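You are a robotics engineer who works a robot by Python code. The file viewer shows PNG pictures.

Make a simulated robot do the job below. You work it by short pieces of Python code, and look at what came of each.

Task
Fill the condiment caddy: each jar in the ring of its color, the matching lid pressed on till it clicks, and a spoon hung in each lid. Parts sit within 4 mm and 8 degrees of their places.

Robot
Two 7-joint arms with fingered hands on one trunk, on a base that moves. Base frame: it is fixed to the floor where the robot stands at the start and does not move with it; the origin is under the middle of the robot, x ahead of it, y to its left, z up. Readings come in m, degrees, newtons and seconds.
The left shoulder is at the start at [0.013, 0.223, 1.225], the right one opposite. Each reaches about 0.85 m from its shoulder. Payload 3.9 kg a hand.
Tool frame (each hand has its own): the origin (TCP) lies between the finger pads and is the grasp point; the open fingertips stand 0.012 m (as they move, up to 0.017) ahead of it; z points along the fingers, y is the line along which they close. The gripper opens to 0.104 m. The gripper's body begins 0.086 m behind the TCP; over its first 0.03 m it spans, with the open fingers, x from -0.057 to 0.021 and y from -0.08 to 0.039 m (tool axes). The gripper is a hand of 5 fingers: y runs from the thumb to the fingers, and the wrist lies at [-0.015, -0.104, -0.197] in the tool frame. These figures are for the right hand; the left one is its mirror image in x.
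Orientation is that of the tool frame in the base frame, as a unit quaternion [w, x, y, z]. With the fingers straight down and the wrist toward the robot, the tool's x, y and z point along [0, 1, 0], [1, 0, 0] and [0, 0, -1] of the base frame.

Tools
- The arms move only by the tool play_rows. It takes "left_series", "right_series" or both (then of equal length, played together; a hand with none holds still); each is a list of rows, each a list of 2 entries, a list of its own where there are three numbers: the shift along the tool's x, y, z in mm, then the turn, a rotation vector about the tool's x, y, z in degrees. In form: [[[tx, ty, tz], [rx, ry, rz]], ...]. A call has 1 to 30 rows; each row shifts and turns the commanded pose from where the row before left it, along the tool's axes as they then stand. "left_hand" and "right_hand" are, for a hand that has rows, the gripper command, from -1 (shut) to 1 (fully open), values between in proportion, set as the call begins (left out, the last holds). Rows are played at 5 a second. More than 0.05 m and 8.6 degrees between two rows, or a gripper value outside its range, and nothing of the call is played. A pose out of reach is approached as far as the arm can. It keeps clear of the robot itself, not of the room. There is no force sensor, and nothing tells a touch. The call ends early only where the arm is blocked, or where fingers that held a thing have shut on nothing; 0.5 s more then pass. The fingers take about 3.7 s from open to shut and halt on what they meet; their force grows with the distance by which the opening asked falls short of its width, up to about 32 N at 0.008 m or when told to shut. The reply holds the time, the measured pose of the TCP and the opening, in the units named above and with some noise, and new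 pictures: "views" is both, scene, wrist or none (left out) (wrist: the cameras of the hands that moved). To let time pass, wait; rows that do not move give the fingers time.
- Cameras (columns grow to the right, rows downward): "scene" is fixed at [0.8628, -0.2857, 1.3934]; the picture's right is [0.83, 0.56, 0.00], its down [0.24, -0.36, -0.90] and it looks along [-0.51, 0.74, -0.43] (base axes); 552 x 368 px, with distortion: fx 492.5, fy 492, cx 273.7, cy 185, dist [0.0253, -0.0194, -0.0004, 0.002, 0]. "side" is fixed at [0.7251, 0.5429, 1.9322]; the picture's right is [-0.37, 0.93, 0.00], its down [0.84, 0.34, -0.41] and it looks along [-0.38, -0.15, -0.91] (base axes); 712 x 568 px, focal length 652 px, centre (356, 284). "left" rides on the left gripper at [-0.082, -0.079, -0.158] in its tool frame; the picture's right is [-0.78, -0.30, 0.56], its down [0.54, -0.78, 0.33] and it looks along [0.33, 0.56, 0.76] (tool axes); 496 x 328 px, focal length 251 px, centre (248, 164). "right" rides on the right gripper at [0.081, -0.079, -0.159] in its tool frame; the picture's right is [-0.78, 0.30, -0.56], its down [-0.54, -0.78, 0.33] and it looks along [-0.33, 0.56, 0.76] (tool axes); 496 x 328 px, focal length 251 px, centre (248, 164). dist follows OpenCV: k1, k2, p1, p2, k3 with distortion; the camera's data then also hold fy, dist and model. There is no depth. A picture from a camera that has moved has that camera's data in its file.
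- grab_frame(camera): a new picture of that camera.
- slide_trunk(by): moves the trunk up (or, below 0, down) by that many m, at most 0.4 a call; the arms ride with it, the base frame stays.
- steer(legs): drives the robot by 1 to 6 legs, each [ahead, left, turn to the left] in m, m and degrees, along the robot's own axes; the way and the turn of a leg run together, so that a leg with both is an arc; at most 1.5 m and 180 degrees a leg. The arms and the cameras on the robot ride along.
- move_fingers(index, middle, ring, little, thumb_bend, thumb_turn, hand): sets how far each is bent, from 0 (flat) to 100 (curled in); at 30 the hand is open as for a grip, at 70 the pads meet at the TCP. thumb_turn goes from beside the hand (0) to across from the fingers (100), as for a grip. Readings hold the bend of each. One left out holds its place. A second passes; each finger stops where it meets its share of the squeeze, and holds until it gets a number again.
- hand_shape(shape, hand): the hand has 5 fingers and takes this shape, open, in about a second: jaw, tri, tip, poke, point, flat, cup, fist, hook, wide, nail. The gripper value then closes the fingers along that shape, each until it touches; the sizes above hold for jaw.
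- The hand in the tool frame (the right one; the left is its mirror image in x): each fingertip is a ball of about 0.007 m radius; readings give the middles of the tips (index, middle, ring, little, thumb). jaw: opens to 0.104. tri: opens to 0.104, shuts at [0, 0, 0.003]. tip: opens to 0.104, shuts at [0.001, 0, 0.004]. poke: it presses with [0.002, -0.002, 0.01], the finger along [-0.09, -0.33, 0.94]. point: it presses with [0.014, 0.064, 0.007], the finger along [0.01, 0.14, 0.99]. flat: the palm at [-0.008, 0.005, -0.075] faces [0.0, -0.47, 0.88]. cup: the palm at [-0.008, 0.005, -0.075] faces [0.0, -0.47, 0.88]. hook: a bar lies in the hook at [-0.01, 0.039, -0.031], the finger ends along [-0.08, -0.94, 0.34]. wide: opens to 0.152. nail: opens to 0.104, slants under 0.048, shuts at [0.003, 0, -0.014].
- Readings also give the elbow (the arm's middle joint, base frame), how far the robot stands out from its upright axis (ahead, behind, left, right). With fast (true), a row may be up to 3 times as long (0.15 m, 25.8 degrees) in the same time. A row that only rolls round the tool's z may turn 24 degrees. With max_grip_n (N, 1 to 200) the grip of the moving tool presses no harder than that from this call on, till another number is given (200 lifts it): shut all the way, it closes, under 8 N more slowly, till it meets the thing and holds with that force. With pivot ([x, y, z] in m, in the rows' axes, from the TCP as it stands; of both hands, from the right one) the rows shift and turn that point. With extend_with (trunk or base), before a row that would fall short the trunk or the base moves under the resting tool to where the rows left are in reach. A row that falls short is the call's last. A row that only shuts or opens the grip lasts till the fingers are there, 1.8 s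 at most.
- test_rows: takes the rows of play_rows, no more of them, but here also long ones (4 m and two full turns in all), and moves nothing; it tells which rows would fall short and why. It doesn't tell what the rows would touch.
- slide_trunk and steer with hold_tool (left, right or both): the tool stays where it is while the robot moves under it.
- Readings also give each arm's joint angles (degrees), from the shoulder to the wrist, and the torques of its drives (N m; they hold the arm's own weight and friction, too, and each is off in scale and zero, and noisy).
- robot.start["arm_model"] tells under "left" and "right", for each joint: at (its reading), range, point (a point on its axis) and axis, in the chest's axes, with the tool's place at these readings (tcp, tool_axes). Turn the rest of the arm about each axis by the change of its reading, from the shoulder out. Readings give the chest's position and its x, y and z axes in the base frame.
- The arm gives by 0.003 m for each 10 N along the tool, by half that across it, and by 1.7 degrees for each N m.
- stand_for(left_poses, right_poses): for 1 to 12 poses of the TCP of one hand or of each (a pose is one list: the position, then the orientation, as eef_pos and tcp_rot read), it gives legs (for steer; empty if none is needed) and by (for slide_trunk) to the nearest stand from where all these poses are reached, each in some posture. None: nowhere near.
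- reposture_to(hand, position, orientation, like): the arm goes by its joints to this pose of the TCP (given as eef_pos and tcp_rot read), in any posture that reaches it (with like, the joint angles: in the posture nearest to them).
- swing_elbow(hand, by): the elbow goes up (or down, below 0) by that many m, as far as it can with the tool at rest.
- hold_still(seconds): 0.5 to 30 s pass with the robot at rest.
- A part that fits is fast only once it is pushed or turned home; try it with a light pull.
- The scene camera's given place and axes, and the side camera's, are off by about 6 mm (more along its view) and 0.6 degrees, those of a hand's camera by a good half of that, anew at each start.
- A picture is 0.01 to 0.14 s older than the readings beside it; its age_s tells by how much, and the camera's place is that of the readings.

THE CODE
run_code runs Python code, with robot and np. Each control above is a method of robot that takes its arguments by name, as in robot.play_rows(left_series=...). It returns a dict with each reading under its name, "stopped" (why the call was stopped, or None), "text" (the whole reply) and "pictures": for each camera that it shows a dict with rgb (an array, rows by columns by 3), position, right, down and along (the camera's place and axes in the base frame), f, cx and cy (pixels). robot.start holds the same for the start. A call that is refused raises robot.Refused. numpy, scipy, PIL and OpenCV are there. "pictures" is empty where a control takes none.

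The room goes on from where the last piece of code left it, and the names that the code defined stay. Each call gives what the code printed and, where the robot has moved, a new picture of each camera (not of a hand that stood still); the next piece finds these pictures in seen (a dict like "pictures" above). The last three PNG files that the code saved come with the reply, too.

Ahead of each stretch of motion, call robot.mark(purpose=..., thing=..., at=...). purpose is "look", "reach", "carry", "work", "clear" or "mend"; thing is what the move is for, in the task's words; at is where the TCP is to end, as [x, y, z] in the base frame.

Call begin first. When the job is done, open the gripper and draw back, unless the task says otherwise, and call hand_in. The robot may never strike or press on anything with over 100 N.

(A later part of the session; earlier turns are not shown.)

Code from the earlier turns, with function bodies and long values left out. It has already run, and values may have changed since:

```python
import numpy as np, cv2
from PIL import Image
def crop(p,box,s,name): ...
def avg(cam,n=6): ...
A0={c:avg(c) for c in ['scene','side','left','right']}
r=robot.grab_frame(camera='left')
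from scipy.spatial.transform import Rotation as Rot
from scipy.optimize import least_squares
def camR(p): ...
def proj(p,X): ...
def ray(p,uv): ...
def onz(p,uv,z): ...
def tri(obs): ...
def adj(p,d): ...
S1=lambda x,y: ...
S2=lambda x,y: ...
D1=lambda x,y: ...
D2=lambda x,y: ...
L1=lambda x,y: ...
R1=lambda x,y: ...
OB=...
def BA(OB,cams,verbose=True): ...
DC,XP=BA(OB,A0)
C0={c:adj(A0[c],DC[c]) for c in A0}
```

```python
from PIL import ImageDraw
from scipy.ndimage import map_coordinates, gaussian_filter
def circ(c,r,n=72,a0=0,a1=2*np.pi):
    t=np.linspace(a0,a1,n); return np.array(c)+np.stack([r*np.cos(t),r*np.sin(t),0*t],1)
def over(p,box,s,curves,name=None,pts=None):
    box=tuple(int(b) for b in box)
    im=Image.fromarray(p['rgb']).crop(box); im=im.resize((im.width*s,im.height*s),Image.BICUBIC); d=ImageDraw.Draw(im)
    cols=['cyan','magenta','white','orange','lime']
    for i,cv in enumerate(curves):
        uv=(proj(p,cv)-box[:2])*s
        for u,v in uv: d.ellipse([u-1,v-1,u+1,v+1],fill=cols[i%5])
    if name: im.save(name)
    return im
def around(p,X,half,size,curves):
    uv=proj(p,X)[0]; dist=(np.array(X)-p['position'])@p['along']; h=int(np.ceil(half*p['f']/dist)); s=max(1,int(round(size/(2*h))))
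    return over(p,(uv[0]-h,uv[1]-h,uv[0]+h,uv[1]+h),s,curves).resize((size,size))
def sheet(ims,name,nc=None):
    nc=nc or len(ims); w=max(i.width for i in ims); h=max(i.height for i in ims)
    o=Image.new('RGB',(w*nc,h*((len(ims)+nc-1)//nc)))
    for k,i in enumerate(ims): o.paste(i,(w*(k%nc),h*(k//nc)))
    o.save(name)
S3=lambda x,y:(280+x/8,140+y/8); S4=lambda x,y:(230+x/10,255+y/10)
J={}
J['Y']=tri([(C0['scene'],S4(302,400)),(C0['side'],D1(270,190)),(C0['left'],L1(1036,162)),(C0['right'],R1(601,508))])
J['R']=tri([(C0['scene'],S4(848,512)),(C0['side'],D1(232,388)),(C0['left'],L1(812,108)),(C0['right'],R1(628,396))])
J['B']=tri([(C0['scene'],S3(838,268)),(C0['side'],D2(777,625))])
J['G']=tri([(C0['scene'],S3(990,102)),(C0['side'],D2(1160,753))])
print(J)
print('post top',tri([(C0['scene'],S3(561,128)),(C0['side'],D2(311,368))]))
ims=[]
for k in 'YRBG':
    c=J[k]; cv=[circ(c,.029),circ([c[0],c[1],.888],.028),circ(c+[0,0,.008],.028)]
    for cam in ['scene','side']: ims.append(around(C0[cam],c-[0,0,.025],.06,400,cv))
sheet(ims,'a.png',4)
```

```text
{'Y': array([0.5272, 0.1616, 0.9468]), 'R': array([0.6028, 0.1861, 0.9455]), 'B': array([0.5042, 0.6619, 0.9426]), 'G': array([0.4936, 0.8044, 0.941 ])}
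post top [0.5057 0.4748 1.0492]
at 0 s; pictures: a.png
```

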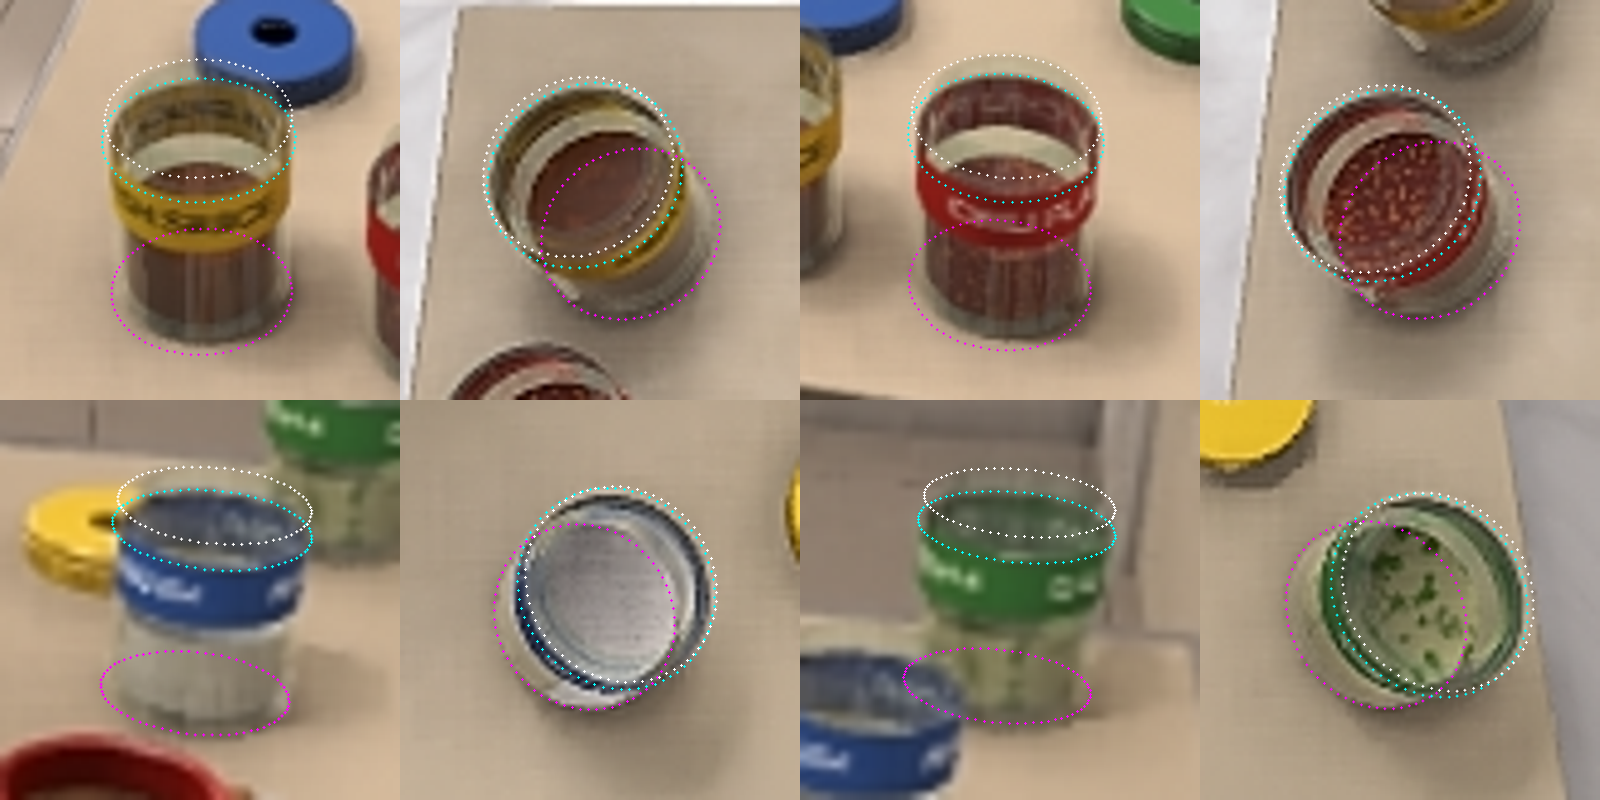

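```python
def edgefind(p,X,Xo,w=2.0,minG=8):
    # X points on curve, Xo: points slightly displaced along the curve
    uv=proj(p,X); t=proj(p,Xo)-uv; t/=np.linalg.norm(t,axis=1)[:,None]; n=np.stack([t[:,1],-t[:,0]],1)
    s=np.arange(-w-.5,w+.51,.1); img=p['rgb'].astype(float)
    q=uv[:,None,:]+s[None,:,None]*n[:,None,:]
    prof=np.stack([map_coordinates(img[...,c],[q[...,1]-.5,q[...,0]-.5],order=3,mode='nearest') for c in range(3)],-1)
    g=np.linalg.norm(prof[:,10:]-prof[:,:-10],axis=2); ss=s[5:-5]
    k=np.argmax(g*np.exp(-.5*(ss/(w*1.2))**2),1); gm=g[np.arange(len(k)),k]
    for _ in range(10):
        kp=np.clip(k+1,0,len(ss)-1); km=np.clip(k-1,0,len(ss)-1); ar=np.arange(len(k))
        k=np.where(g[ar,kp]>g[ar,k],kp,np.where(g[ar,km]>g[ar,k],km,k))
    e=uv+ss[k][:,None]*n; H,W=img.shape[:2]
    ok=(k>0)&(k<len(ss)-1)&(gm>minG)&(e[:,0]>3)&(e[:,0]<W-3)&(e[:,1]>3)&(e[:,1]<H-3)
    return e,n,ok
def arcang(p,c,r,part,n=24):
    v=p['position'][:2]-np.array(c)[:2]; a=np.arctan2(v[1],v[0]); h=np.arccos(min(1,r/np.linalg.norm(v)))
    if part=='near': return a+np.linspace(-h+.15,h-.15,n)
    if part=='far': return a+np.linspace(h+.1,2*np.pi-h-.1,n)
    return np.linspace(0,2*np.pi,2*n,endpoint=False)
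def cpts(c,r,t): return np.array(c)+np.stack([r*np.cos(t),r*np.sin(t),0*t],1)
M={'zlt':.904,'zlb':.892,'rl':.029,'rh':.009,'zrt':.919,'zrb':.905,'rro':.033,'rri':.028,'zbt':.945,'zbb':.927,'rb':.0275,'zs':.982,'rs':.008}
lidY=onz(C0['side'],D2(993,568),.901)
for k,x in dict(lB=XP['lidB'],lG=XP['lidG'],lR=XP['lidR'],lY=lidY,rB=XP['rB'],rG=XP['rG'],rY=XP['rY'],rR=XP['rR'],jY=J['Y'],jR=J['R'],jB=J['B'],jG=J['G'],s1=XP['sp1'],s2=XP['sp2'],s3=XP['sp3'],s4=XP['sp4']).items():
    M[k+'x'],M[k+'y']=x[:2]
vis={'scene':'lB lG lR rB rG rY rR jY jR jB jG s1 s2 s3 s4','side':'lB lG lR lY rB rG rY rR jY jR jB jG','left':'lB lG lY rB rG rY rR jY jR s2 s3 s4','right':'lB lG rG rB jY jR s1 s2 s3 s4'}
ARCS=[]
for cam,v in vis.items():
    for o in v.split():
        if o[0]=='l': ARCS+=[(cam,o,'zlt','rl','far'),(cam,o,'zlb','rl','near'),(cam,o,'zlt','rh','near')]
        if o[0]=='r': ARCS+=[(cam,o,'zrt','rro','far'),(cam,o,'zrb','rro','near'),(cam,o,'zrt','rri','near'),(cam,o,'zrb','rri','far')]
        if o[0]=='j': ARCS+=[(cam,o,'zbt','rb','far'),(cam,o,'zbb','rb','near')]+([(cam,o,'zbt','rb','near')] if cam!='side' else [])
        if o[0]=='s': ARCS+=[(cam,o,'zs','rs','far')]
cn=list(A0); DCm={c:DC[c].copy() for c in cn}
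for n in ['bc_nr','bc_fr','bc_nl','bc_fl']: M[n+'x'],M[n+'y']=XP[n][:2]
M['zb']=.888
for it,w in enumerate([2.5,2,1.5,1.2,1.2]):
    cc={c:adj(A0[c],DCm[c]) for c in cn}; E=[]
    for cam,o,z,r_,part in ARCS:
        c=[M[o+'x'],M[o+'y'],M[z]]; t=arcang(cc[cam],c,M[r_],part,6 if M[r_]<.012 else 16)
        e,n,ok=edgefind(cc[cam],cpts(c,M[r_],t),cpts(c,M[r_],t+.01),w)
        E.append((t[ok],e[ok],n[ok]))
    keys=list(M)
    def res(v):
        d=v[:24].reshape(4,6); m=dict(zip(keys,v[24:])); cc={c:adj(A0[c],d[i]) for i,c in enumerate(cn)}; out=[]
        for (cam,o,z,r_,part),(t,e,n) in zip(ARCS,E):
            if len(t)==0: continue
            x=((proj(cc[cam],cpts([m[o+'x'],m[o+'y'],m[z]],m[r_],t))-e)*n).sum(1)/.35
            out.append(np.sign(x)*np.sqrt(np.log1p(x*x))*.5)
        for nme in ['bc_nr','bc_fr','bc_nl','bc_fl']:
            for c,uv in OB[nme].items(): out.append((proj(cc[c],[m[nme+'x'],m[nme+'y'],m['zb']])[0]-uv)/.6)
        for i,c in enumerate(cn):
            k=1 if c in('scene','side') else .55
            out+= [d[i,:3]/(np.array([.0035,.0035,.006])*k),d[i,3:]/(np.radians(.35)*k)]
        return np.concatenate(out)
    s=least_squares(res,np.r_[np.concatenate([DCm[c] for c in cn]),[M[k] for k in keys]],x_scale=.001,max_nfev=8)
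    DCm=dict(zip(cn,s.x[:24].reshape(4,6))); M=dict(zip(keys,s.x[24:])); print(it,s.cost)
for c in cn: print(c,DCm[c][:3]*1000,np.degrees(DCm[c][3:]))
print({k:round(float(v),4) for k,v in M.items()})
C1={c:adj(A0[c],DCm[c]) for c in cn}
sd=np.sqrt(np.diag(np.linalg.inv(s.jac.T@s.jac))); print(dict(zip(keys,(sd[24:]*1000).round(1).tolist())))
```

```text
0 244.0167060263904
1 196.12948580556133
2 139.59737451668366
3 108.92609574867213
4 105.07789205909992
scene [-4.4812  0.5478 -8.461 ] [-0.0404  0.0109 -0.3355]
side [-0.5606 -2.386   1.074 ] [ 0.2719  0.1606 -0.3792]
left [-1.2466 -0.9612  1.7351] [ 0.0365 -0.2585 -0.1442]
right [-1.5764 -0.1623  0.6346] [-0.049  -0.0086  0.0321]
{'zlt': 0.9061, 'zlb': 0.8938, 'rl': 0.0281, 'rh': 0.0083, 'zrt': 0.9247, 'zrb': 0.9092, 'rro': 0.0319, 'rri': 0.029, 'zbt': 0.9488, 'zbb': 0.9288, 'rb': 0.0271, 'zs': 0.9845, 'rs': 0.0073, 'lBx': 0.4832, 'lBy': 0.2683, 'lGx': 0.5965, 'lGy': 0.3409, 'lRx': 0.292, 'lRy': 0.6662, 'lYx': 0.4433, 'lYy': 0.7378, 'rBx': 0.4829, 'rBy': 0.4157, 'rGx': 0.5674, 'rGy': 0.4516, 'rYx': 0.4464, 'rYy': 0.5, 'rRx': 0.5317, 'rRy': 0.5358, 'jYx': 0.5283, 'jYy': 0.1622, 'jRx': 0.604, 'jRy': 0.1868, 'jBx': 0.5052, 'jBy': 0.6621, 'jGx': 0.4943, 'jGy': 0.8037, 's1x': 0.7306, 's1y': 0.2293, 's2x': 0.7091, 's2y': 0.2799, 's3x': 0.6878, 's3y': 0.3304, 's4x': 0.6663, 's4y': 0.3809, 'bc_nrx': 0.4828, 'bc_nry': 0.0763, 'bc_frx': 0.8097, 'bc_fry': 0.215, 'bc_nlx': 0.2021, 'bc_nly': 0.7347, 'bc_flx': 0.531, 'bc_fly': 0.8745, 'zb': 0.8912}
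{'zlt': 2.9, 'zlb': 2.9, 'rl': 0.2, 'rh': 0.2, 'zrt': 2.8, 'zrb': 2.8, 'rro': 0.2, 'rri': 0.2, 'zbt': 2.7, 'zbb': 2.7, 'rb': 0.2, 'zs': 2.6, 'rs': 0.3, 'lBx': 1.8, 'lBy': 1.5, 'lGx': 2.1, 'lGy': 1.6, 'lRx': 2.0, 'lRy': 2.7, 'lYx': 2.0, 'lYy': 3.0, 'rBx': 1.8, 'rBy': 1.8, 'rGx': 2.0, 'rGy': 1.9, 'rYx': 1.8, 'rYy': 2.0, 'rRx': 2.0, 'rRy': 2.1, 'jYx': 1.8, 'jYy': 1.6, 'jRx': 2.0, 'jRy': 1.6, 'jBx': 2.0, 'jBy': 2.6, 'jGx': 2.2, 'jGy': 3.3, 's1x': 2.5, 's1y': 1.8, 's2x': 2.4, 's2y': 1.7, 's3x': 2.4, 's3y': 1.7, 's4x': 2.3, 's4y': 1.8, 'bc_nrx': 1.9, 'bc_nry': 1.8, 'bc_frx': 2.9, 'bc_fry': 1.8, 'bc_nlx': 2.5, 'bc_nly': 3.3, 'bc_flx': 2.5, 'bc_fly': 3.8, 'zb': 3.0}
at 0 s; pictures: none, as the robot has not moved
```

```python
def Rq(q): return Rot.from_quat([q[1],q[2],q[3],q[0]]).as_matrix()
def tips(r,h): return np.array(r[h+'_eef_pos'])+np.array(r[h+'_fingertips'])@Rq(r[h+'_tcp_rot']).T
def allcurves(cam,p):
    cv=[]
    for c_,o,z,r_,part in ARCS:
        if c_==cam:
            c=[M[o+'x'],M[o+'y'],M[z]]; cv.append(cpts(c,M[r_],arcang(p,c,M[r_],part,16)))
    return cv
st=robot.start
over(C1['scene'],(230,140,445,368),5,allcurves('scene',C1['scene']),'a.png')
T=tips(st,'left'); TR=tips(st,'right')
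def ball(p,c,r=.007):
    t=np.linspace(0,2*np.pi,24); d=c-p['position']; d/=np.linalg.norm(d); a=np.cross(d,[0,0,1.01]) ; a/=np.linalg.norm(a); b=np.cross(d,a)
    return c+r*(np.outer(np.cos(t),a)+np.outer(np.sin(t),b))
sheet([over(C1['scene'],(230,20,340,130),6,[ball(C1['scene'],t) for t in T]),over(C1['side'],(320,240,430,350),6,[ball(C1['side'],t) for t in T]),over(C1['side'],(45,10,155,120),6,[ball(C1['side'],t) for t in TR]),over(C1['scene'],(0,0,110,110),6,[ball(C1['scene'],t) for t in TR])],'b.png',2)
sheet([over(C1['left'],(150,100,350,328),4,[ball(C1['left'],t) for t in T]),over(C1['right'],(150,100,350,328),4,[ball(C1['right'],t) for t in TR])],'c.png')
```

```text
at 0 s; pictures: a.png, b.png, c.png
```

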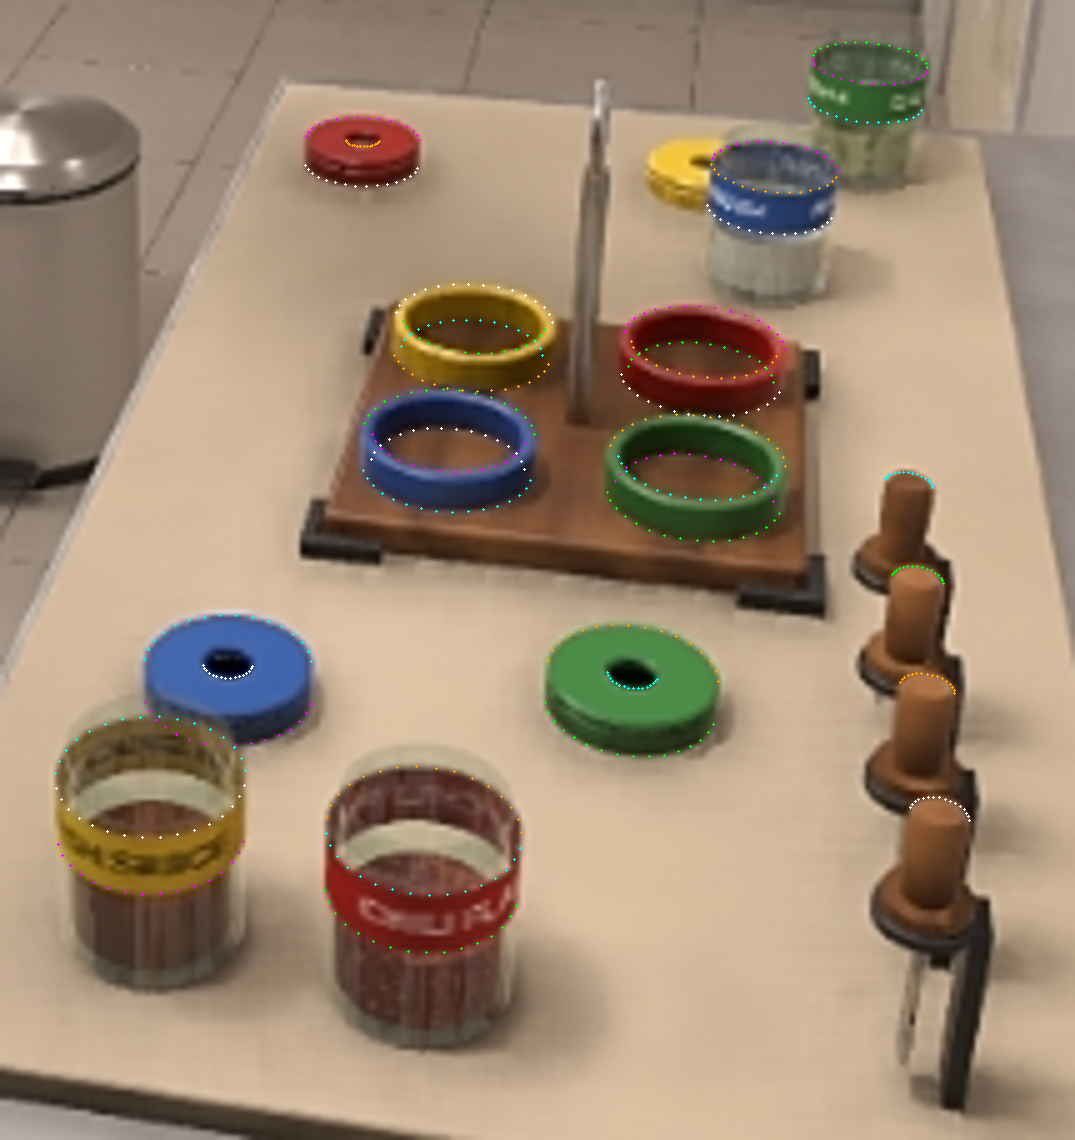

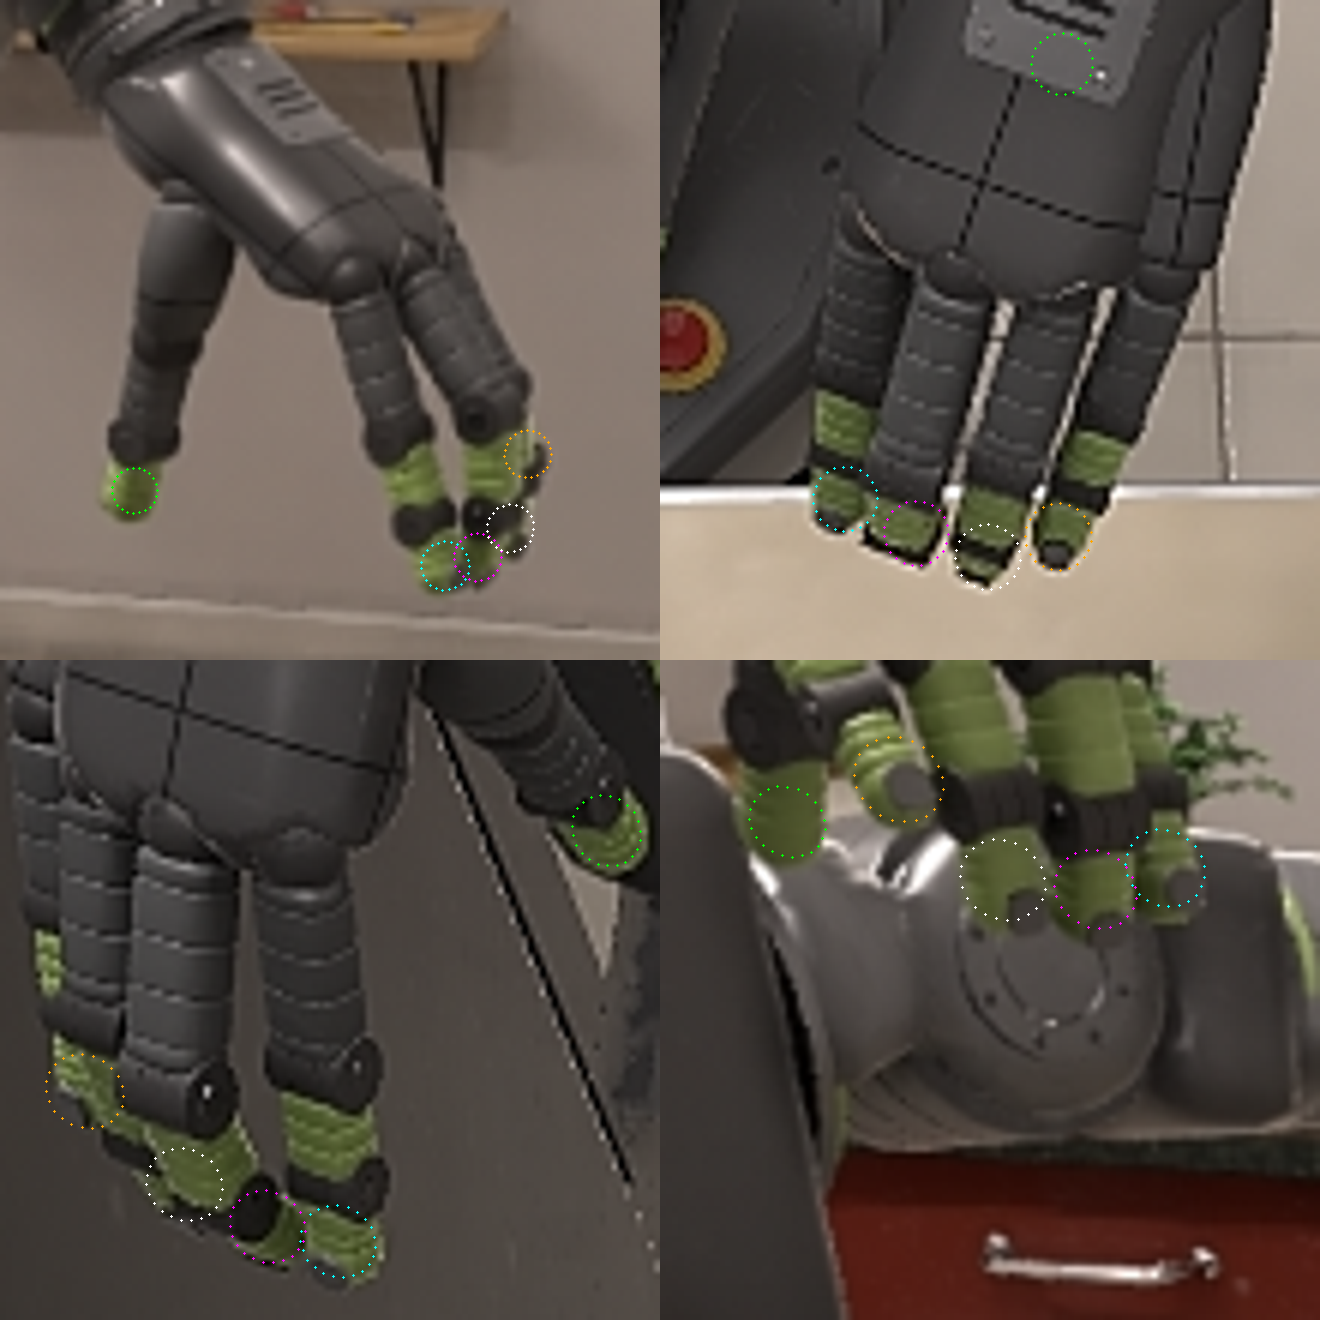

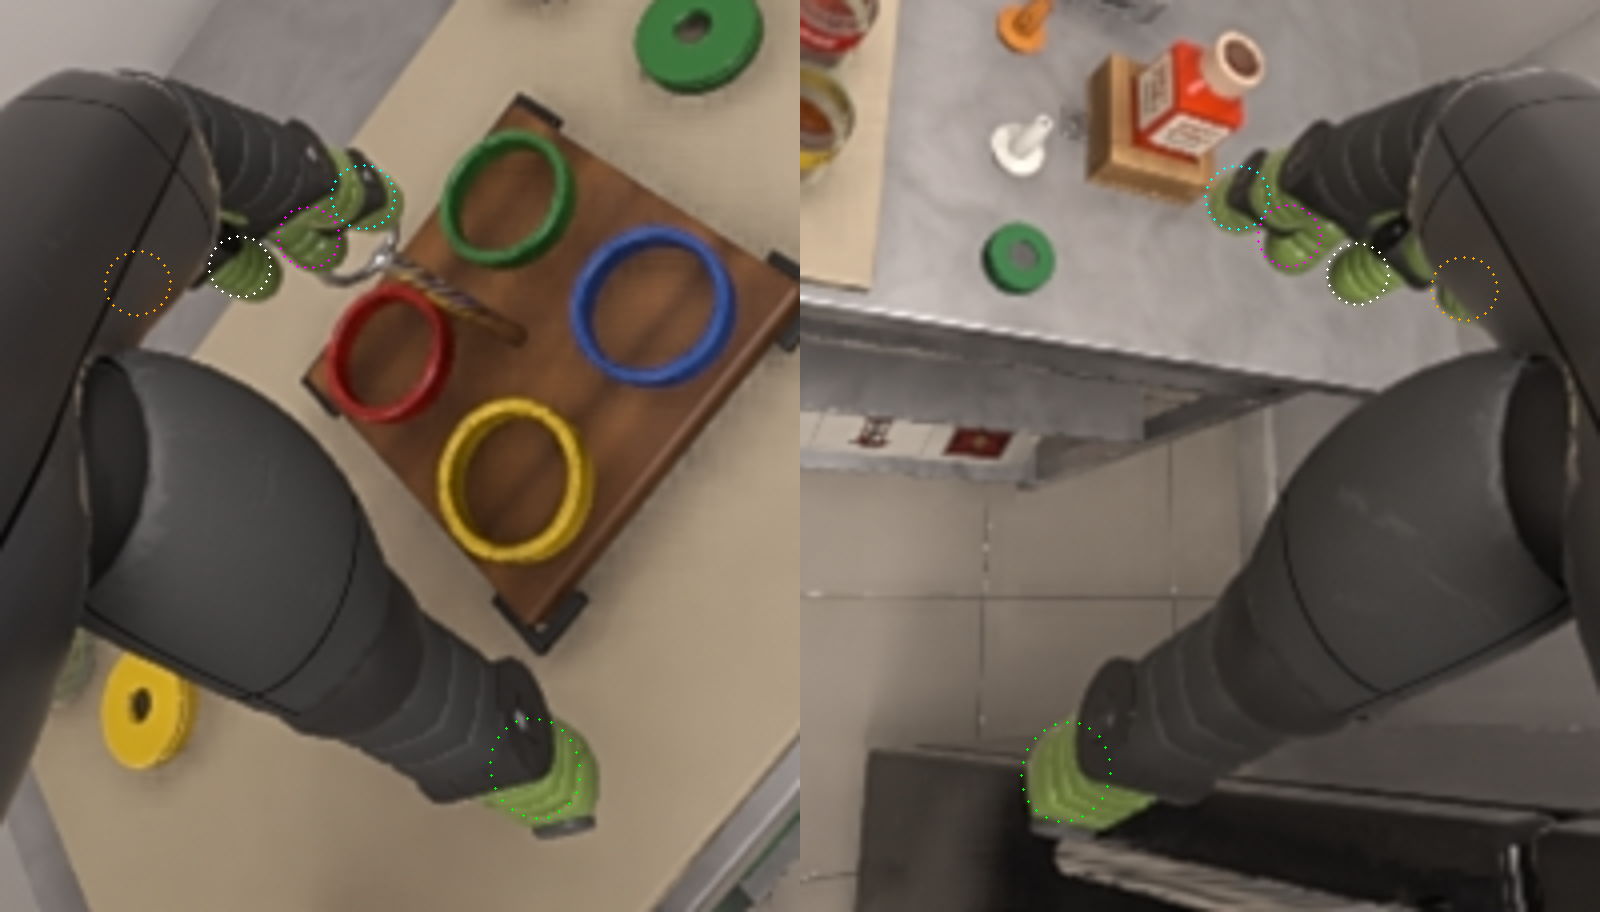

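```python
TH=np.arctan2(M['rGy']+M['rRy']-M['rBy']-M['rYy'],M['rGx']+M['rRx']-M['rBx']-M['rYx']); print(np.degrees(TH))
e1=np.array([np.cos(TH),np.sin(TH),0]); e2=np.array([-np.sin(TH),np.cos(TH),0]); ez=np.array([0,0,1.])
def Rpsi(psi):
    a=TH+np.radians(psi); y=np.array([np.cos(a),np.sin(a),0]); z=-ez; return np.stack([np.cross(y,z),y,z],1)
def q_of(R): x,y,z,w=Rot.from_matrix(R).as_quat(); return [w,x,y,z]
def xy(o,z): return np.array([M[o+'x'],M[o+'y'],z])
def uvz(u,v,z): return u*e1+v*e2+z*ez
def touv(p): return np.array([p@e1,p@e2,p[2]])
for o in 'jY jR jB jG lB lG lR lY s1 s2 s3 s4 rB rG rY rR'.split(): print(o,touv(xy(o,0))[:2])
poses=[('jG',.955,25),('s1',.985,-25),('s1',1.07,-25),('jY',.955,-70),('jR',.955,-60),('lR',.91,20),('lB',.91,-40),('rB',.97,-85),('rG',.97,5),('rR',.97,-30),('rY',.97,30),('lY',.91,20)]
print(robot.stand_for(left_poses=[list(xy(o,z))+q_of(Rpsi(p)) for o,z,p in poses])['text'])
for uv in [(200,305),(186,250),(230,192),(290,180),(355,240),(345,305)]: print(touv(onz(C1['side'],uv,.28)))
```

```text
22.89296758257807
jY [ 0.5498 -0.0561]
jR [ 0.6291 -0.0629]
jB [0.723  0.4134]
jG [0.768  0.5481]
lB [0.5495 0.0592]
lG [0.6822 0.082 ]
lR [0.5281 0.5002]
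lY [0.6954 0.5072]
s1 [ 0.7622 -0.0729]
s2 [ 0.7621 -0.018 ]
s3 [0.7621 0.0368]
s4 [0.762  0.0917]
rB [0.6066 0.1951]
rG [0.6984 0.1953]
rY [0.6058 0.287 ]
rR [0.6982 0.2868]
legs: [[0.15, 0.075, 0.0]]
by: 0.0
[ 0.1784 -0.1937  0.28  ]
[ 0.0079 -0.2486  0.28  ]
[-0.1857 -0.1367  0.28  ]
[-0.2267  0.0404  0.28  ]
[-0.0204  0.2335  0.28  ]
[0.182  0.2039 0.28  ]
at 0 s; pictures: scene, side
```

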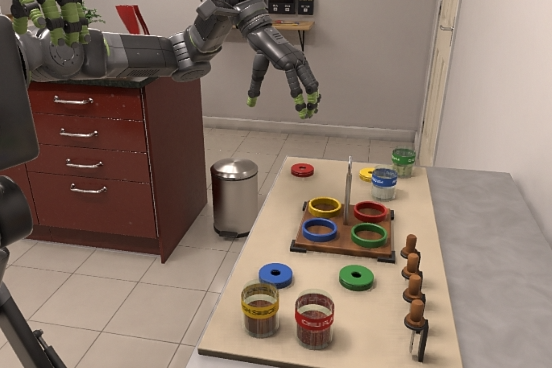

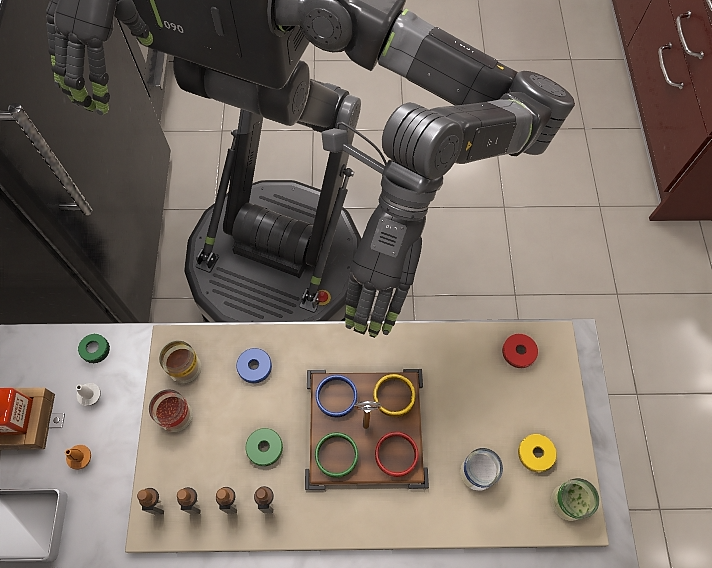

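```python
AM=robot.start['arm_model']['left']
def fk(q):
    R=np.eye(3); t=np.zeros(3); pts=[]
    for i in range(7):
        p=np.array(AM['point'][i]); a=np.array(AM['axis'][i]); a=a/np.linalg.norm(a)
        pts.append(R@p+t)
        Ri=Rot.from_rotvec(a*np.radians(q[i]-AM['at'][i])).as_matrix()
        t=R@(p-Ri@p)+t; R=R@Ri
    return R@np.array(AM['tcp'])+t, R@np.array(AM['tool_axes']).T, np.array(pts)
lo,hi=np.array(AM['range']).T
def ik(p,R,chest,CR,q0):
    pc=CR.T@(p-chest); Rc=CR.T@R
    def f(q):
        a,b,_=fk(q); return np.r_[(a-pc)*1000,Rot.from_matrix(Rc.T@b).as_rotvec()*300,(q-q0)*.005]
    s=least_squares(f,np.clip(q0,lo+4,hi-4),bounds=(lo+3,hi-3)); return s.x,np.linalg.norm(s.fun[:6]),chest+CR@fk(s.x)[2][3]
ch=np.array(st['chest position']); CR=np.array(st['chest axes']).T
for sh in [(0.06,0.07),(0.10,0.075)]:
    print(sh)
    for o,z,p in poses:
        q,e,el=ik(xy(o,z),Rpsi(p),ch+[sh[0],sh[1],0],CR,np.array(AM['at'])); print(o,z,p,q.round(0),round(e,1),touv(el).round(2))
print('estop',touv(tri([(C1['side'],(324,297)),(C1['right'],(21,310))])))
for uv in [(60,275),(100,276),(125,292),(137,320),(20,290)]: print(touv(onz(C1['right'],uv,.2)))
for uv in [(60,212),(130,215),(205,222)]: print([touv(onz(C1['right'],uv,z)) for z in (0,.2,.4)])
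crop(A0['right'],(0,140,300,328),4,'a.png')
```

```text
(0.06, 0.07)
jG 0.955 25 [ 27.  65.  -2.  61.  43. -66.  24.] 0.0 [0.37 0.49 1.11]
s1 0.985 -25 [ 61.  13. -34.  63.  25. -78.  21.] 0.0 [0.47 0.19 1.08]
s1 1.07 -25 [ 70.  13. -34.  63.  29. -86.  21.] 0.0 [0.49 0.18 1.13]
jY 0.955 -70 [ 40.  26. -34. 108.  49. -85.  -1.] 0.0 [0.42 0.29 1.  ]
jR 0.955 -60 [ 46.  23. -33.  93.  45. -81.  -1.] 0.0 [0.44 0.26 1.02]
lR 0.91 20 [-31.  35.  54. 118.  37. -79.  21.] 0.0 [0.14 0.48 1.  ]
lB 0.91 -40 [ 20.  39. -25. 123.  33. -82.  24.] 0.0 [0.35 0.39 0.99]
rB 0.97 -85 [ 24.  53.  -5.  99.  85. -90. -45.] 0.0 [0.37 0.44 1.05]
rG 0.97 5 [ 33.  45. -18. 104.  27. -93.  46.] 0.0 [0.4  0.4  1.04]
rR 0.97 -30 [ 18.  61.  -2.  96.  63. -72.  -0.] 0.0 [0.35 0.48 1.08]
rY 0.97 30 [  13.   57.   -6.  124.   27. -107.   73.] 0.0 [0.34 0.47 1.05]
lY 0.91 20 [ -8.  63.  21.  85.  43. -65.  32.] 0.0 [0.29 0.51 1.08]
(0.1, 0.075)
jG 0.955 25 [  5.  71.  10.  71.  50. -64.  29.] 0.0 [0.37 0.51 1.12]
s1 0.985 -25 [ 56.  16. -34.  77.  25. -84.  26.] 0.0 [0.5  0.2  1.06]
s1 1.07 -25 [ 66.  16. -35.  77.  29. -92.  26.] 0.0 [0.52 0.19 1.11]
jY 0.955 -70 [ 36.  28. -34. 116.  48. -87.   4.] 0.0 [0.45 0.29 1.  ]
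jR 0.955 -60 [ 42.  26. -33. 103.  44. -84.   4.] 0.0 [0.46 0.27 1.01]
lR 0.91 20 [-34.  29.  60. 122.  40. -79.  16.] 0.0 [0.15 0.45 0.99]
lB 0.91 -40 [ 14.  41. -24. 131.  31. -84.  27.] 0.0 [0.37 0.39 0.98]
rB 0.97 -85 [ 14.  57.   2. 108.  88. -87. -42.] 0.0 [0.38 0.46 1.06]
rG 0.97 5 [ 27.  49. -15. 114.  29. -95.  50.] 0.0 [0.42 0.41 1.04]
rR 0.97 -30 [  3.  65.   8. 105.  66. -69.   3.] 0.0 [0.36 0.5  1.09]
rY 0.97 30 [   1.   60.    2.  132.   29. -107.   77.] 0.0 [0.35 0.48 1.06]
lY 0.91 20 [-17.  56.  34.  92.  41. -69.  28.] 0.0 [0.29 0.5  1.05]
estop [0.1495 0.1425 0.2592]
[0.2524 0.0567 0.2   ]
[ 0.2431 -0.0783  0.2   ]
[ 0.1774 -0.1811  0.2   ]
[ 0.0692 -0.2423  0.2   ]
[0.2085 0.1625 0.2   ]
[array([0.5253, 0.1156, 0.    ]), array([0.4885, 0.1055, 0.2   ]), array([0.4516, 0.0955, 0.4   ])]
[array([ 0.5357, -0.1885,  0.    ]), array([ 0.4974, -0.157 ,  0.2   ]), array([ 0.4591, -0.1254,  0.4   ])]
[array([ 0.527 , -0.6251,  0.    ]), array([ 0.4899, -0.5339,  0.2   ]), array([ 0.4528, -0.4427,  0.4   ])]
at 0 s; pictures: a.png
```

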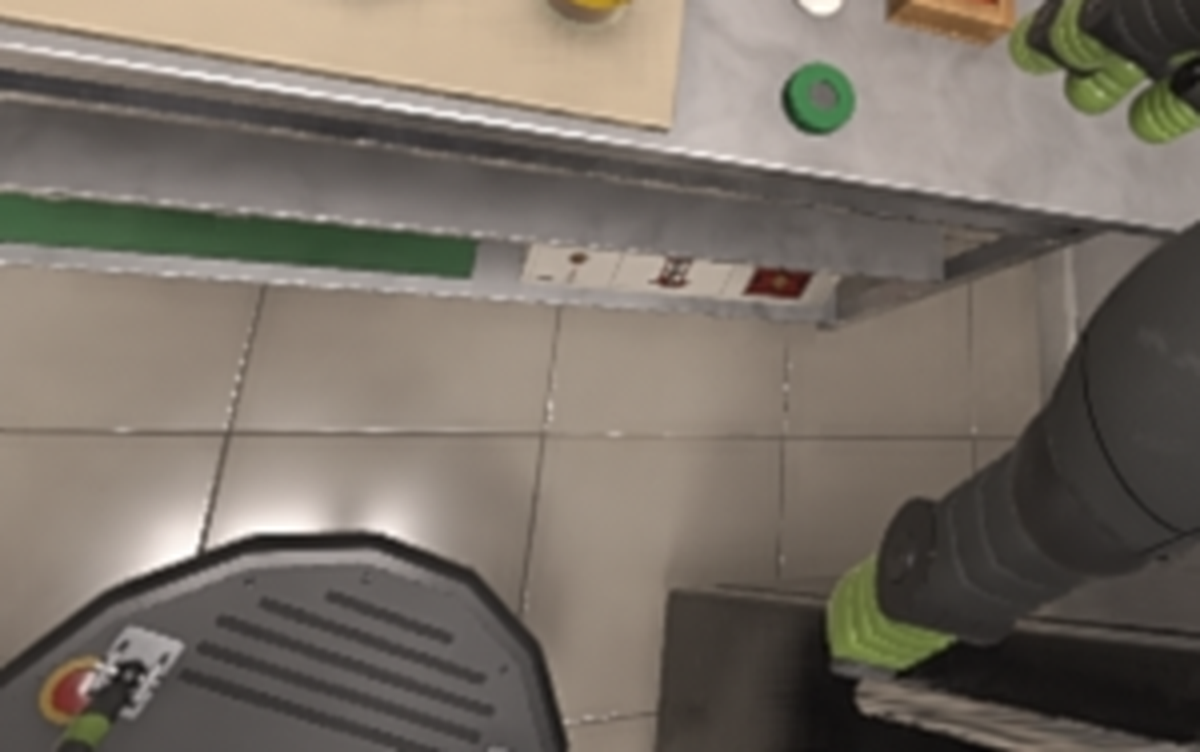

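```python
for o,z,p in poses:
    print(o,z,p,robot.stand_for(left_poses=[list(xy(o,z))+q_of(Rpsi(p))])['text'].replace('\n',' '))
p0=np.array(st['left_eef_pos']); R0=Rq(st['left_tcp_rot'])
def row(pa,Ra,pb,Rb): return [list(map(float,Ra.T@(pb-pa)*1000)),list(map(float,np.degrees(Rot.from_matrix(Ra.T@Rb).as_rotvec())))]
sh=np.array([.10,.07,0])
for o,z,p in [poses[0],poses[1],poses[2],poses[3],poses[5],poses[7],poses[10]]:
    print(o,robot.test_rows(left_series=[row(p0,R0,xy(o,z)-sh,Rpsi(p))])['text'])
```

```text
jG 0.955 25 legs: [[0.075, 0.15, 0.0]] by: 0.0
s1 0.985 -25 legs: [[0.15, 0.0, 0.0]] by: 0.0
s1 1.07 -25 legs: [[0.15, 0.0, 0.0]] by: 0.0
jY 0.955 -70 legs: [] by: 0.0
jR 0.955 -60 legs: [] by: -0.1
lR 0.91 20 legs: [] by: 0.0
lB 0.91 -40 legs: [] by: 0.0
rB 0.97 -85 legs: [[0.0, 0.075, 0.0]] by: 0.0
rG 0.97 5 legs: [] by: 0.0
rR 0.97 -30 legs: [[0.075, 0.0, 0.0]] by: 0.0
rY 0.97 30 legs: [] by: 0.0
lY 0.91 20 legs: [[0.075, 0.075, 0.0]] by: 0.0
jG every row is in reach
left fingertips at the last pose, as now bent (base frame): [[0.439, 0.772, 0.953], [0.427, 0.784, 0.952], [0.415, 0.797, 0.956], [0.402, 0.804, 0.975], [0.355, 0.69, 0.954]]
s1 every row is in reach
left fingertips at the last pose, as now bent (base frame): [[0.688, 0.15, 0.981], [0.69, 0.167, 0.98], [0.692, 0.184, 0.984], [0.689, 0.199, 1.003], [0.572, 0.161, 0.982]]
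s1 every row is in reach
left fingertips at the last pose, as now bent (base frame): [[0.688, 0.15, 1.066], [0.69, 0.167, 1.065], [0.692, 0.184, 1.069], [0.689, 0.199, 1.088], [0.572, 0.161, 1.067]]
jY every row is in reach
left fingertips at the last pose, as now bent (base frame): [[0.463, 0.045, 0.951], [0.476, 0.056, 0.95], [0.49, 0.067, 0.954], [0.499, 0.079, 0.973], [0.388, 0.135, 0.952]]
lR every row is in reach
left fingertips at the last pose, as now bent (base frame): [[0.239, 0.631, 0.908], [0.228, 0.645, 0.907], [0.218, 0.658, 0.911], [0.205, 0.667, 0.93], [0.149, 0.556, 0.908]]
rB every row is in reach
left fingertips at the last pose, as now bent (base frame): [[0.405, 0.291, 0.967], [0.42, 0.298, 0.966], [0.436, 0.305, 0.97], [0.448, 0.315, 0.989], [0.356, 0.398, 0.968]]
rY every row is in reach
left fingertips at the last pose, as now bent (base frame): [[0.387, 0.472, 0.967], [0.374, 0.483, 0.966], [0.361, 0.495, 0.97], [0.347, 0.501, 0.989], [0.311, 0.383, 0.968]]
at 0 s; pictures: scene, side
```

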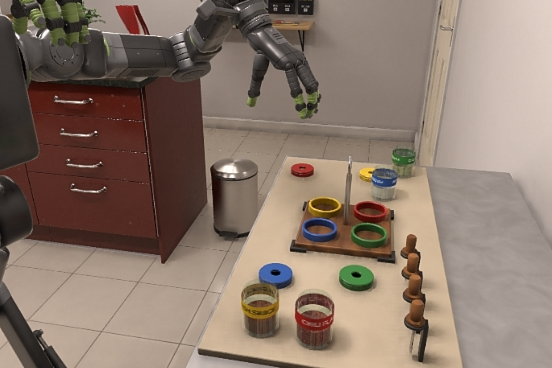

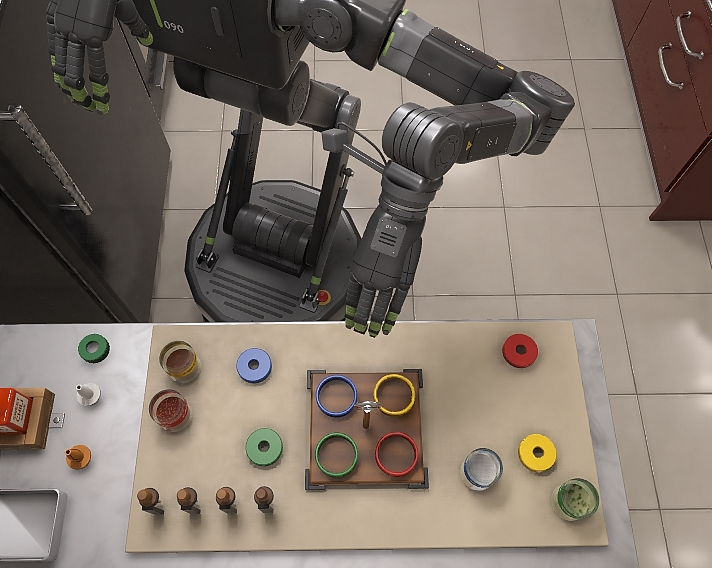

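```python
robot.mark(purpose='reach',thing='green jar',at=list(xy('jG',.954)))
r=robot.steer(legs=[[0.10,0.07,0]]); print(r['text'])
r=robot.hand_shape(shape='tri',hand='left'); print(r['text'])
VIEWS=[]
def snap(tag,n=4):
    d={c:avg(c,n) for c in ['scene','side','left']}; d['tag']=tag; d['r']=r; VIEWS.append(d); return d
V=snap('step')
```

```text
time: 3.8
left_eef_pos: [0.3902, 0.4365, 1.135]
left_tcp_rot: [0.001, 0.706, 0.708, -0.001]
left_grip_width: 0.1035
left_shape: jaw
left_bend: [30.0, 30.0, 30.0, 30.0, 30.0, 97.0]
left_fingertips: [[-0.0055, 0.0581, 0.0035], [0.0116, 0.0591, 0.005], [0.0286, 0.0601, 0.0002], [0.0427, 0.057, -0.0189], [0.0002, -0.059, 0.0018]]
left_joint angles: [11.5, 78.3, 20.1, 118.5, 77.7, -89.3, 24.1]
left_joint torques: [5.63, 12.98, 5.51, -0.03, -0.46, 0.87, -0.05]
left_elbow: [0.053, 0.5532, 1.1695]
right_eef_pos: [0.3094, 0.0643, 1.3072]
right_tcp_rot: [0.002, 0.708, 0.706, 0.001]
right_grip_width: 0.1035
right_shape: jaw
right_bend: [30.0, 30.0, 30.0, 30.0, 30.0, 97.0]
right_fingertips: [[0.0063, 0.0579, 0.0022], [-0.0101, 0.0591, 0.0039], [-0.0282, 0.0586, 0.0], [-0.0436, 0.0572, -0.0188], [0.0, -0.0593, 0.0031]]
right_joint angles: [145.3, 10.8, -86.9, 103.3, -71.9, 92.2, -86.5]
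right_joint torques: [8.55, 3.36, 4.78, -4.74, -0.5, -0.07, 0.02]
right_elbow: [0.2105, -0.2572, 1.4903]
trunk travel left (down, up): [-0.339, 0.052]
robot x, y, heading: [0.0105, 0.0093, -0.1]
stands out: [0.455, 0.343, 0.618, 0.314]
chest position: [-0.0151, 0.0116, 1.2264]
chest axes: [[0.9999, -0.0001, -0.0111], [0.0001, 1.0, -0.0022], [0.0111, 0.0022, 0.9999]]
stopped in leg 1: the robot was blocked; the commanded pose is now the measured one
time: 4.7
left_eef_pos: [0.3902, 0.4364, 1.135]
left_tcp_rot: [0.001, 0.706, 0.708, -0.001]
left_grip_width: 0.1021
left_shape: tri
left_bend: [31.0, 30.0, 92.0, 92.0, 30.0, 97.0]
left_fingertips: [[-0.0087, 0.0581, 0.0023], [0.0088, 0.0593, 0.0045], [0.0255, -0.0082, -0.0497], [0.0368, -0.0093, -0.0557], [-0.0008, -0.0598, 0.0026]]
left_joint angles: [11.4, 78.3, 20.1, 118.6, 77.7, -89.3, 24.1]
left_joint torques: [5.57, 12.76, 5.9, 0.15, -0.32, 0.8, -0.04]
left_elbow: [0.053, 0.5532, 1.1695]
right_eef_pos: [0.3093, 0.0643, 1.3071]
right_tcp_rot: [0.002, 0.708, 0.706, 0.001]
right_grip_width: 0.1035
right_shape: jaw
right_bend: [30.0, 30.0, 30.0, 30.0, 30.0, 97.0]
right_fingertips: [[0.0063, 0.0579, 0.0022], [-0.0101, 0.0591, 0.0039], [-0.0282, 0.0586, 0.0], [-0.0436, 0.0572, -0.0188], [0.0, -0.0593, 0.0031]]
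right_joint angles: [145.3, 10.8, -86.9, 103.3, -71.9, 92.2, -86.5]
right_joint torques: [9.24, 3.09, 4.75, -4.8, -0.57, -0.06, 0.05]
right_elbow: [0.2105, -0.2572, 1.4903]
trunk travel left (down, up): [-0.339, 0.052]
robot x, y, heading: [0.0105, 0.0094, -0.1]
stands out: [0.455, 0.343, 0.618, 0.314]
chest position: [-0.0152, 0.0115, 1.2264]
chest axes: [[0.9999, -0.0001, -0.011], [0.0001, 1.0, -0.0022], [0.011, 0.0022, 0.9999]]
at 5 s; pictures: scene, right, left, side
```

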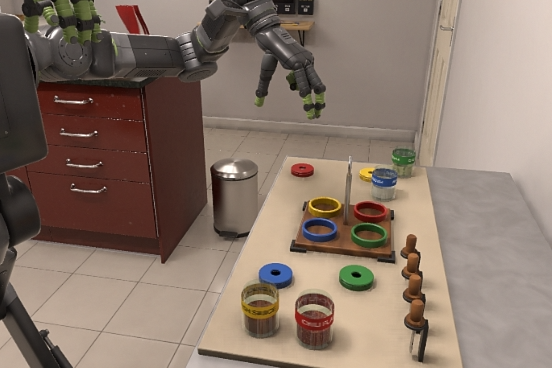

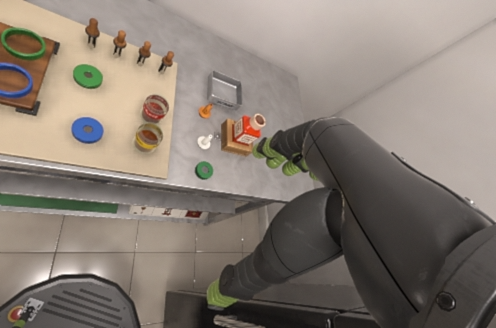

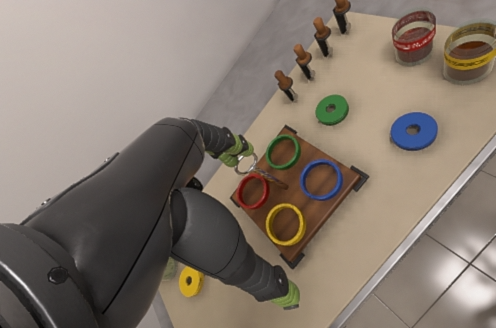

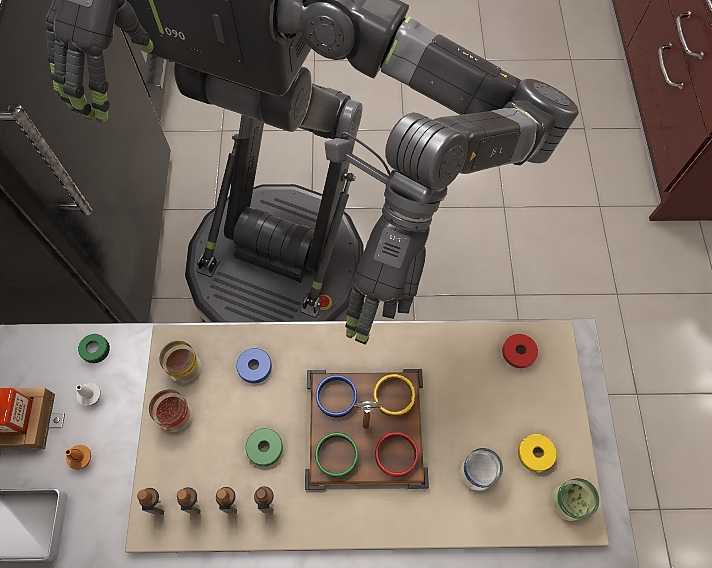

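```python
V['right']=avg('right')
def gam(p,box,s,name,g=.55):
    a=(255*(p['rgb']/255.)**g).astype(np.uint8); im=Image.fromarray(a).crop(box); im.resize((im.width*s,im.height*s),Image.LANCZOS).save(name)
gam(V['side'],(0,0,380,340),4,'a.png'); gam(A0['right'],(100,180,496,328),4,'b.png'); gam(V['scene'],(0,0,280,368),3,'c.png')
for uv in [(153,300),(165,140),(170,60)]: print(uv,touv(onz(C1['side'],uv,0)))
for uv in [(168,288),(210,290),(165,325)]: print(uv,touv(onz(C1['right'],uv,0)))
for uv in [(18,110),(90,210),(0,118),(62,207)]: print(uv,[touv(onz(C1['side'],uv,z)).round(3) for z in (.4,.7,1.0,1.2)])
print(touv(np.array(r['right_elbow'])))
```

```text
(153, 300) [ 0.0413 -0.4159  0.    ]
(165, 140) [-0.5891 -0.4471  0.    ]
(170, 60) [-0.9673 -0.4696 -0.    ]
(168, 288) [ 0.169  -0.4251  0.    ]
(210, 290) [ 0.1427 -0.67    0.    ]
(165, 325) [ 0.0015 -0.4249  0.    ]
(18, 110) [array([-0.397, -0.752,  0.4  ]), array([-0.147, -0.562,  0.7  ]), array([ 0.102, -0.372,  1.   ]), array([ 0.268, -0.246,  1.2  ])]
(90, 210) [array([-0.054, -0.487,  0.4  ]), array([ 0.128, -0.349,  0.7  ]), array([ 0.31 , -0.211,  1.   ]), array([ 0.432, -0.119,  1.2  ])]
(0, 118) [array([-0.368, -0.798,  0.4  ]), array([-0.124, -0.599,  0.7  ]), array([ 0.12, -0.4 ,  1.  ]), array([ 0.282, -0.268,  1.2  ])]
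(62, 207) [array([-0.064, -0.565,  0.4  ]), array([ 0.12 , -0.412,  0.7  ]), array([ 0.304, -0.258,  1.   ]), array([ 0.427, -0.156,  1.2  ])]
[ 0.0939 -0.3188  1.4903]
at 5 s; pictures: a.png, b.png, c.png
```

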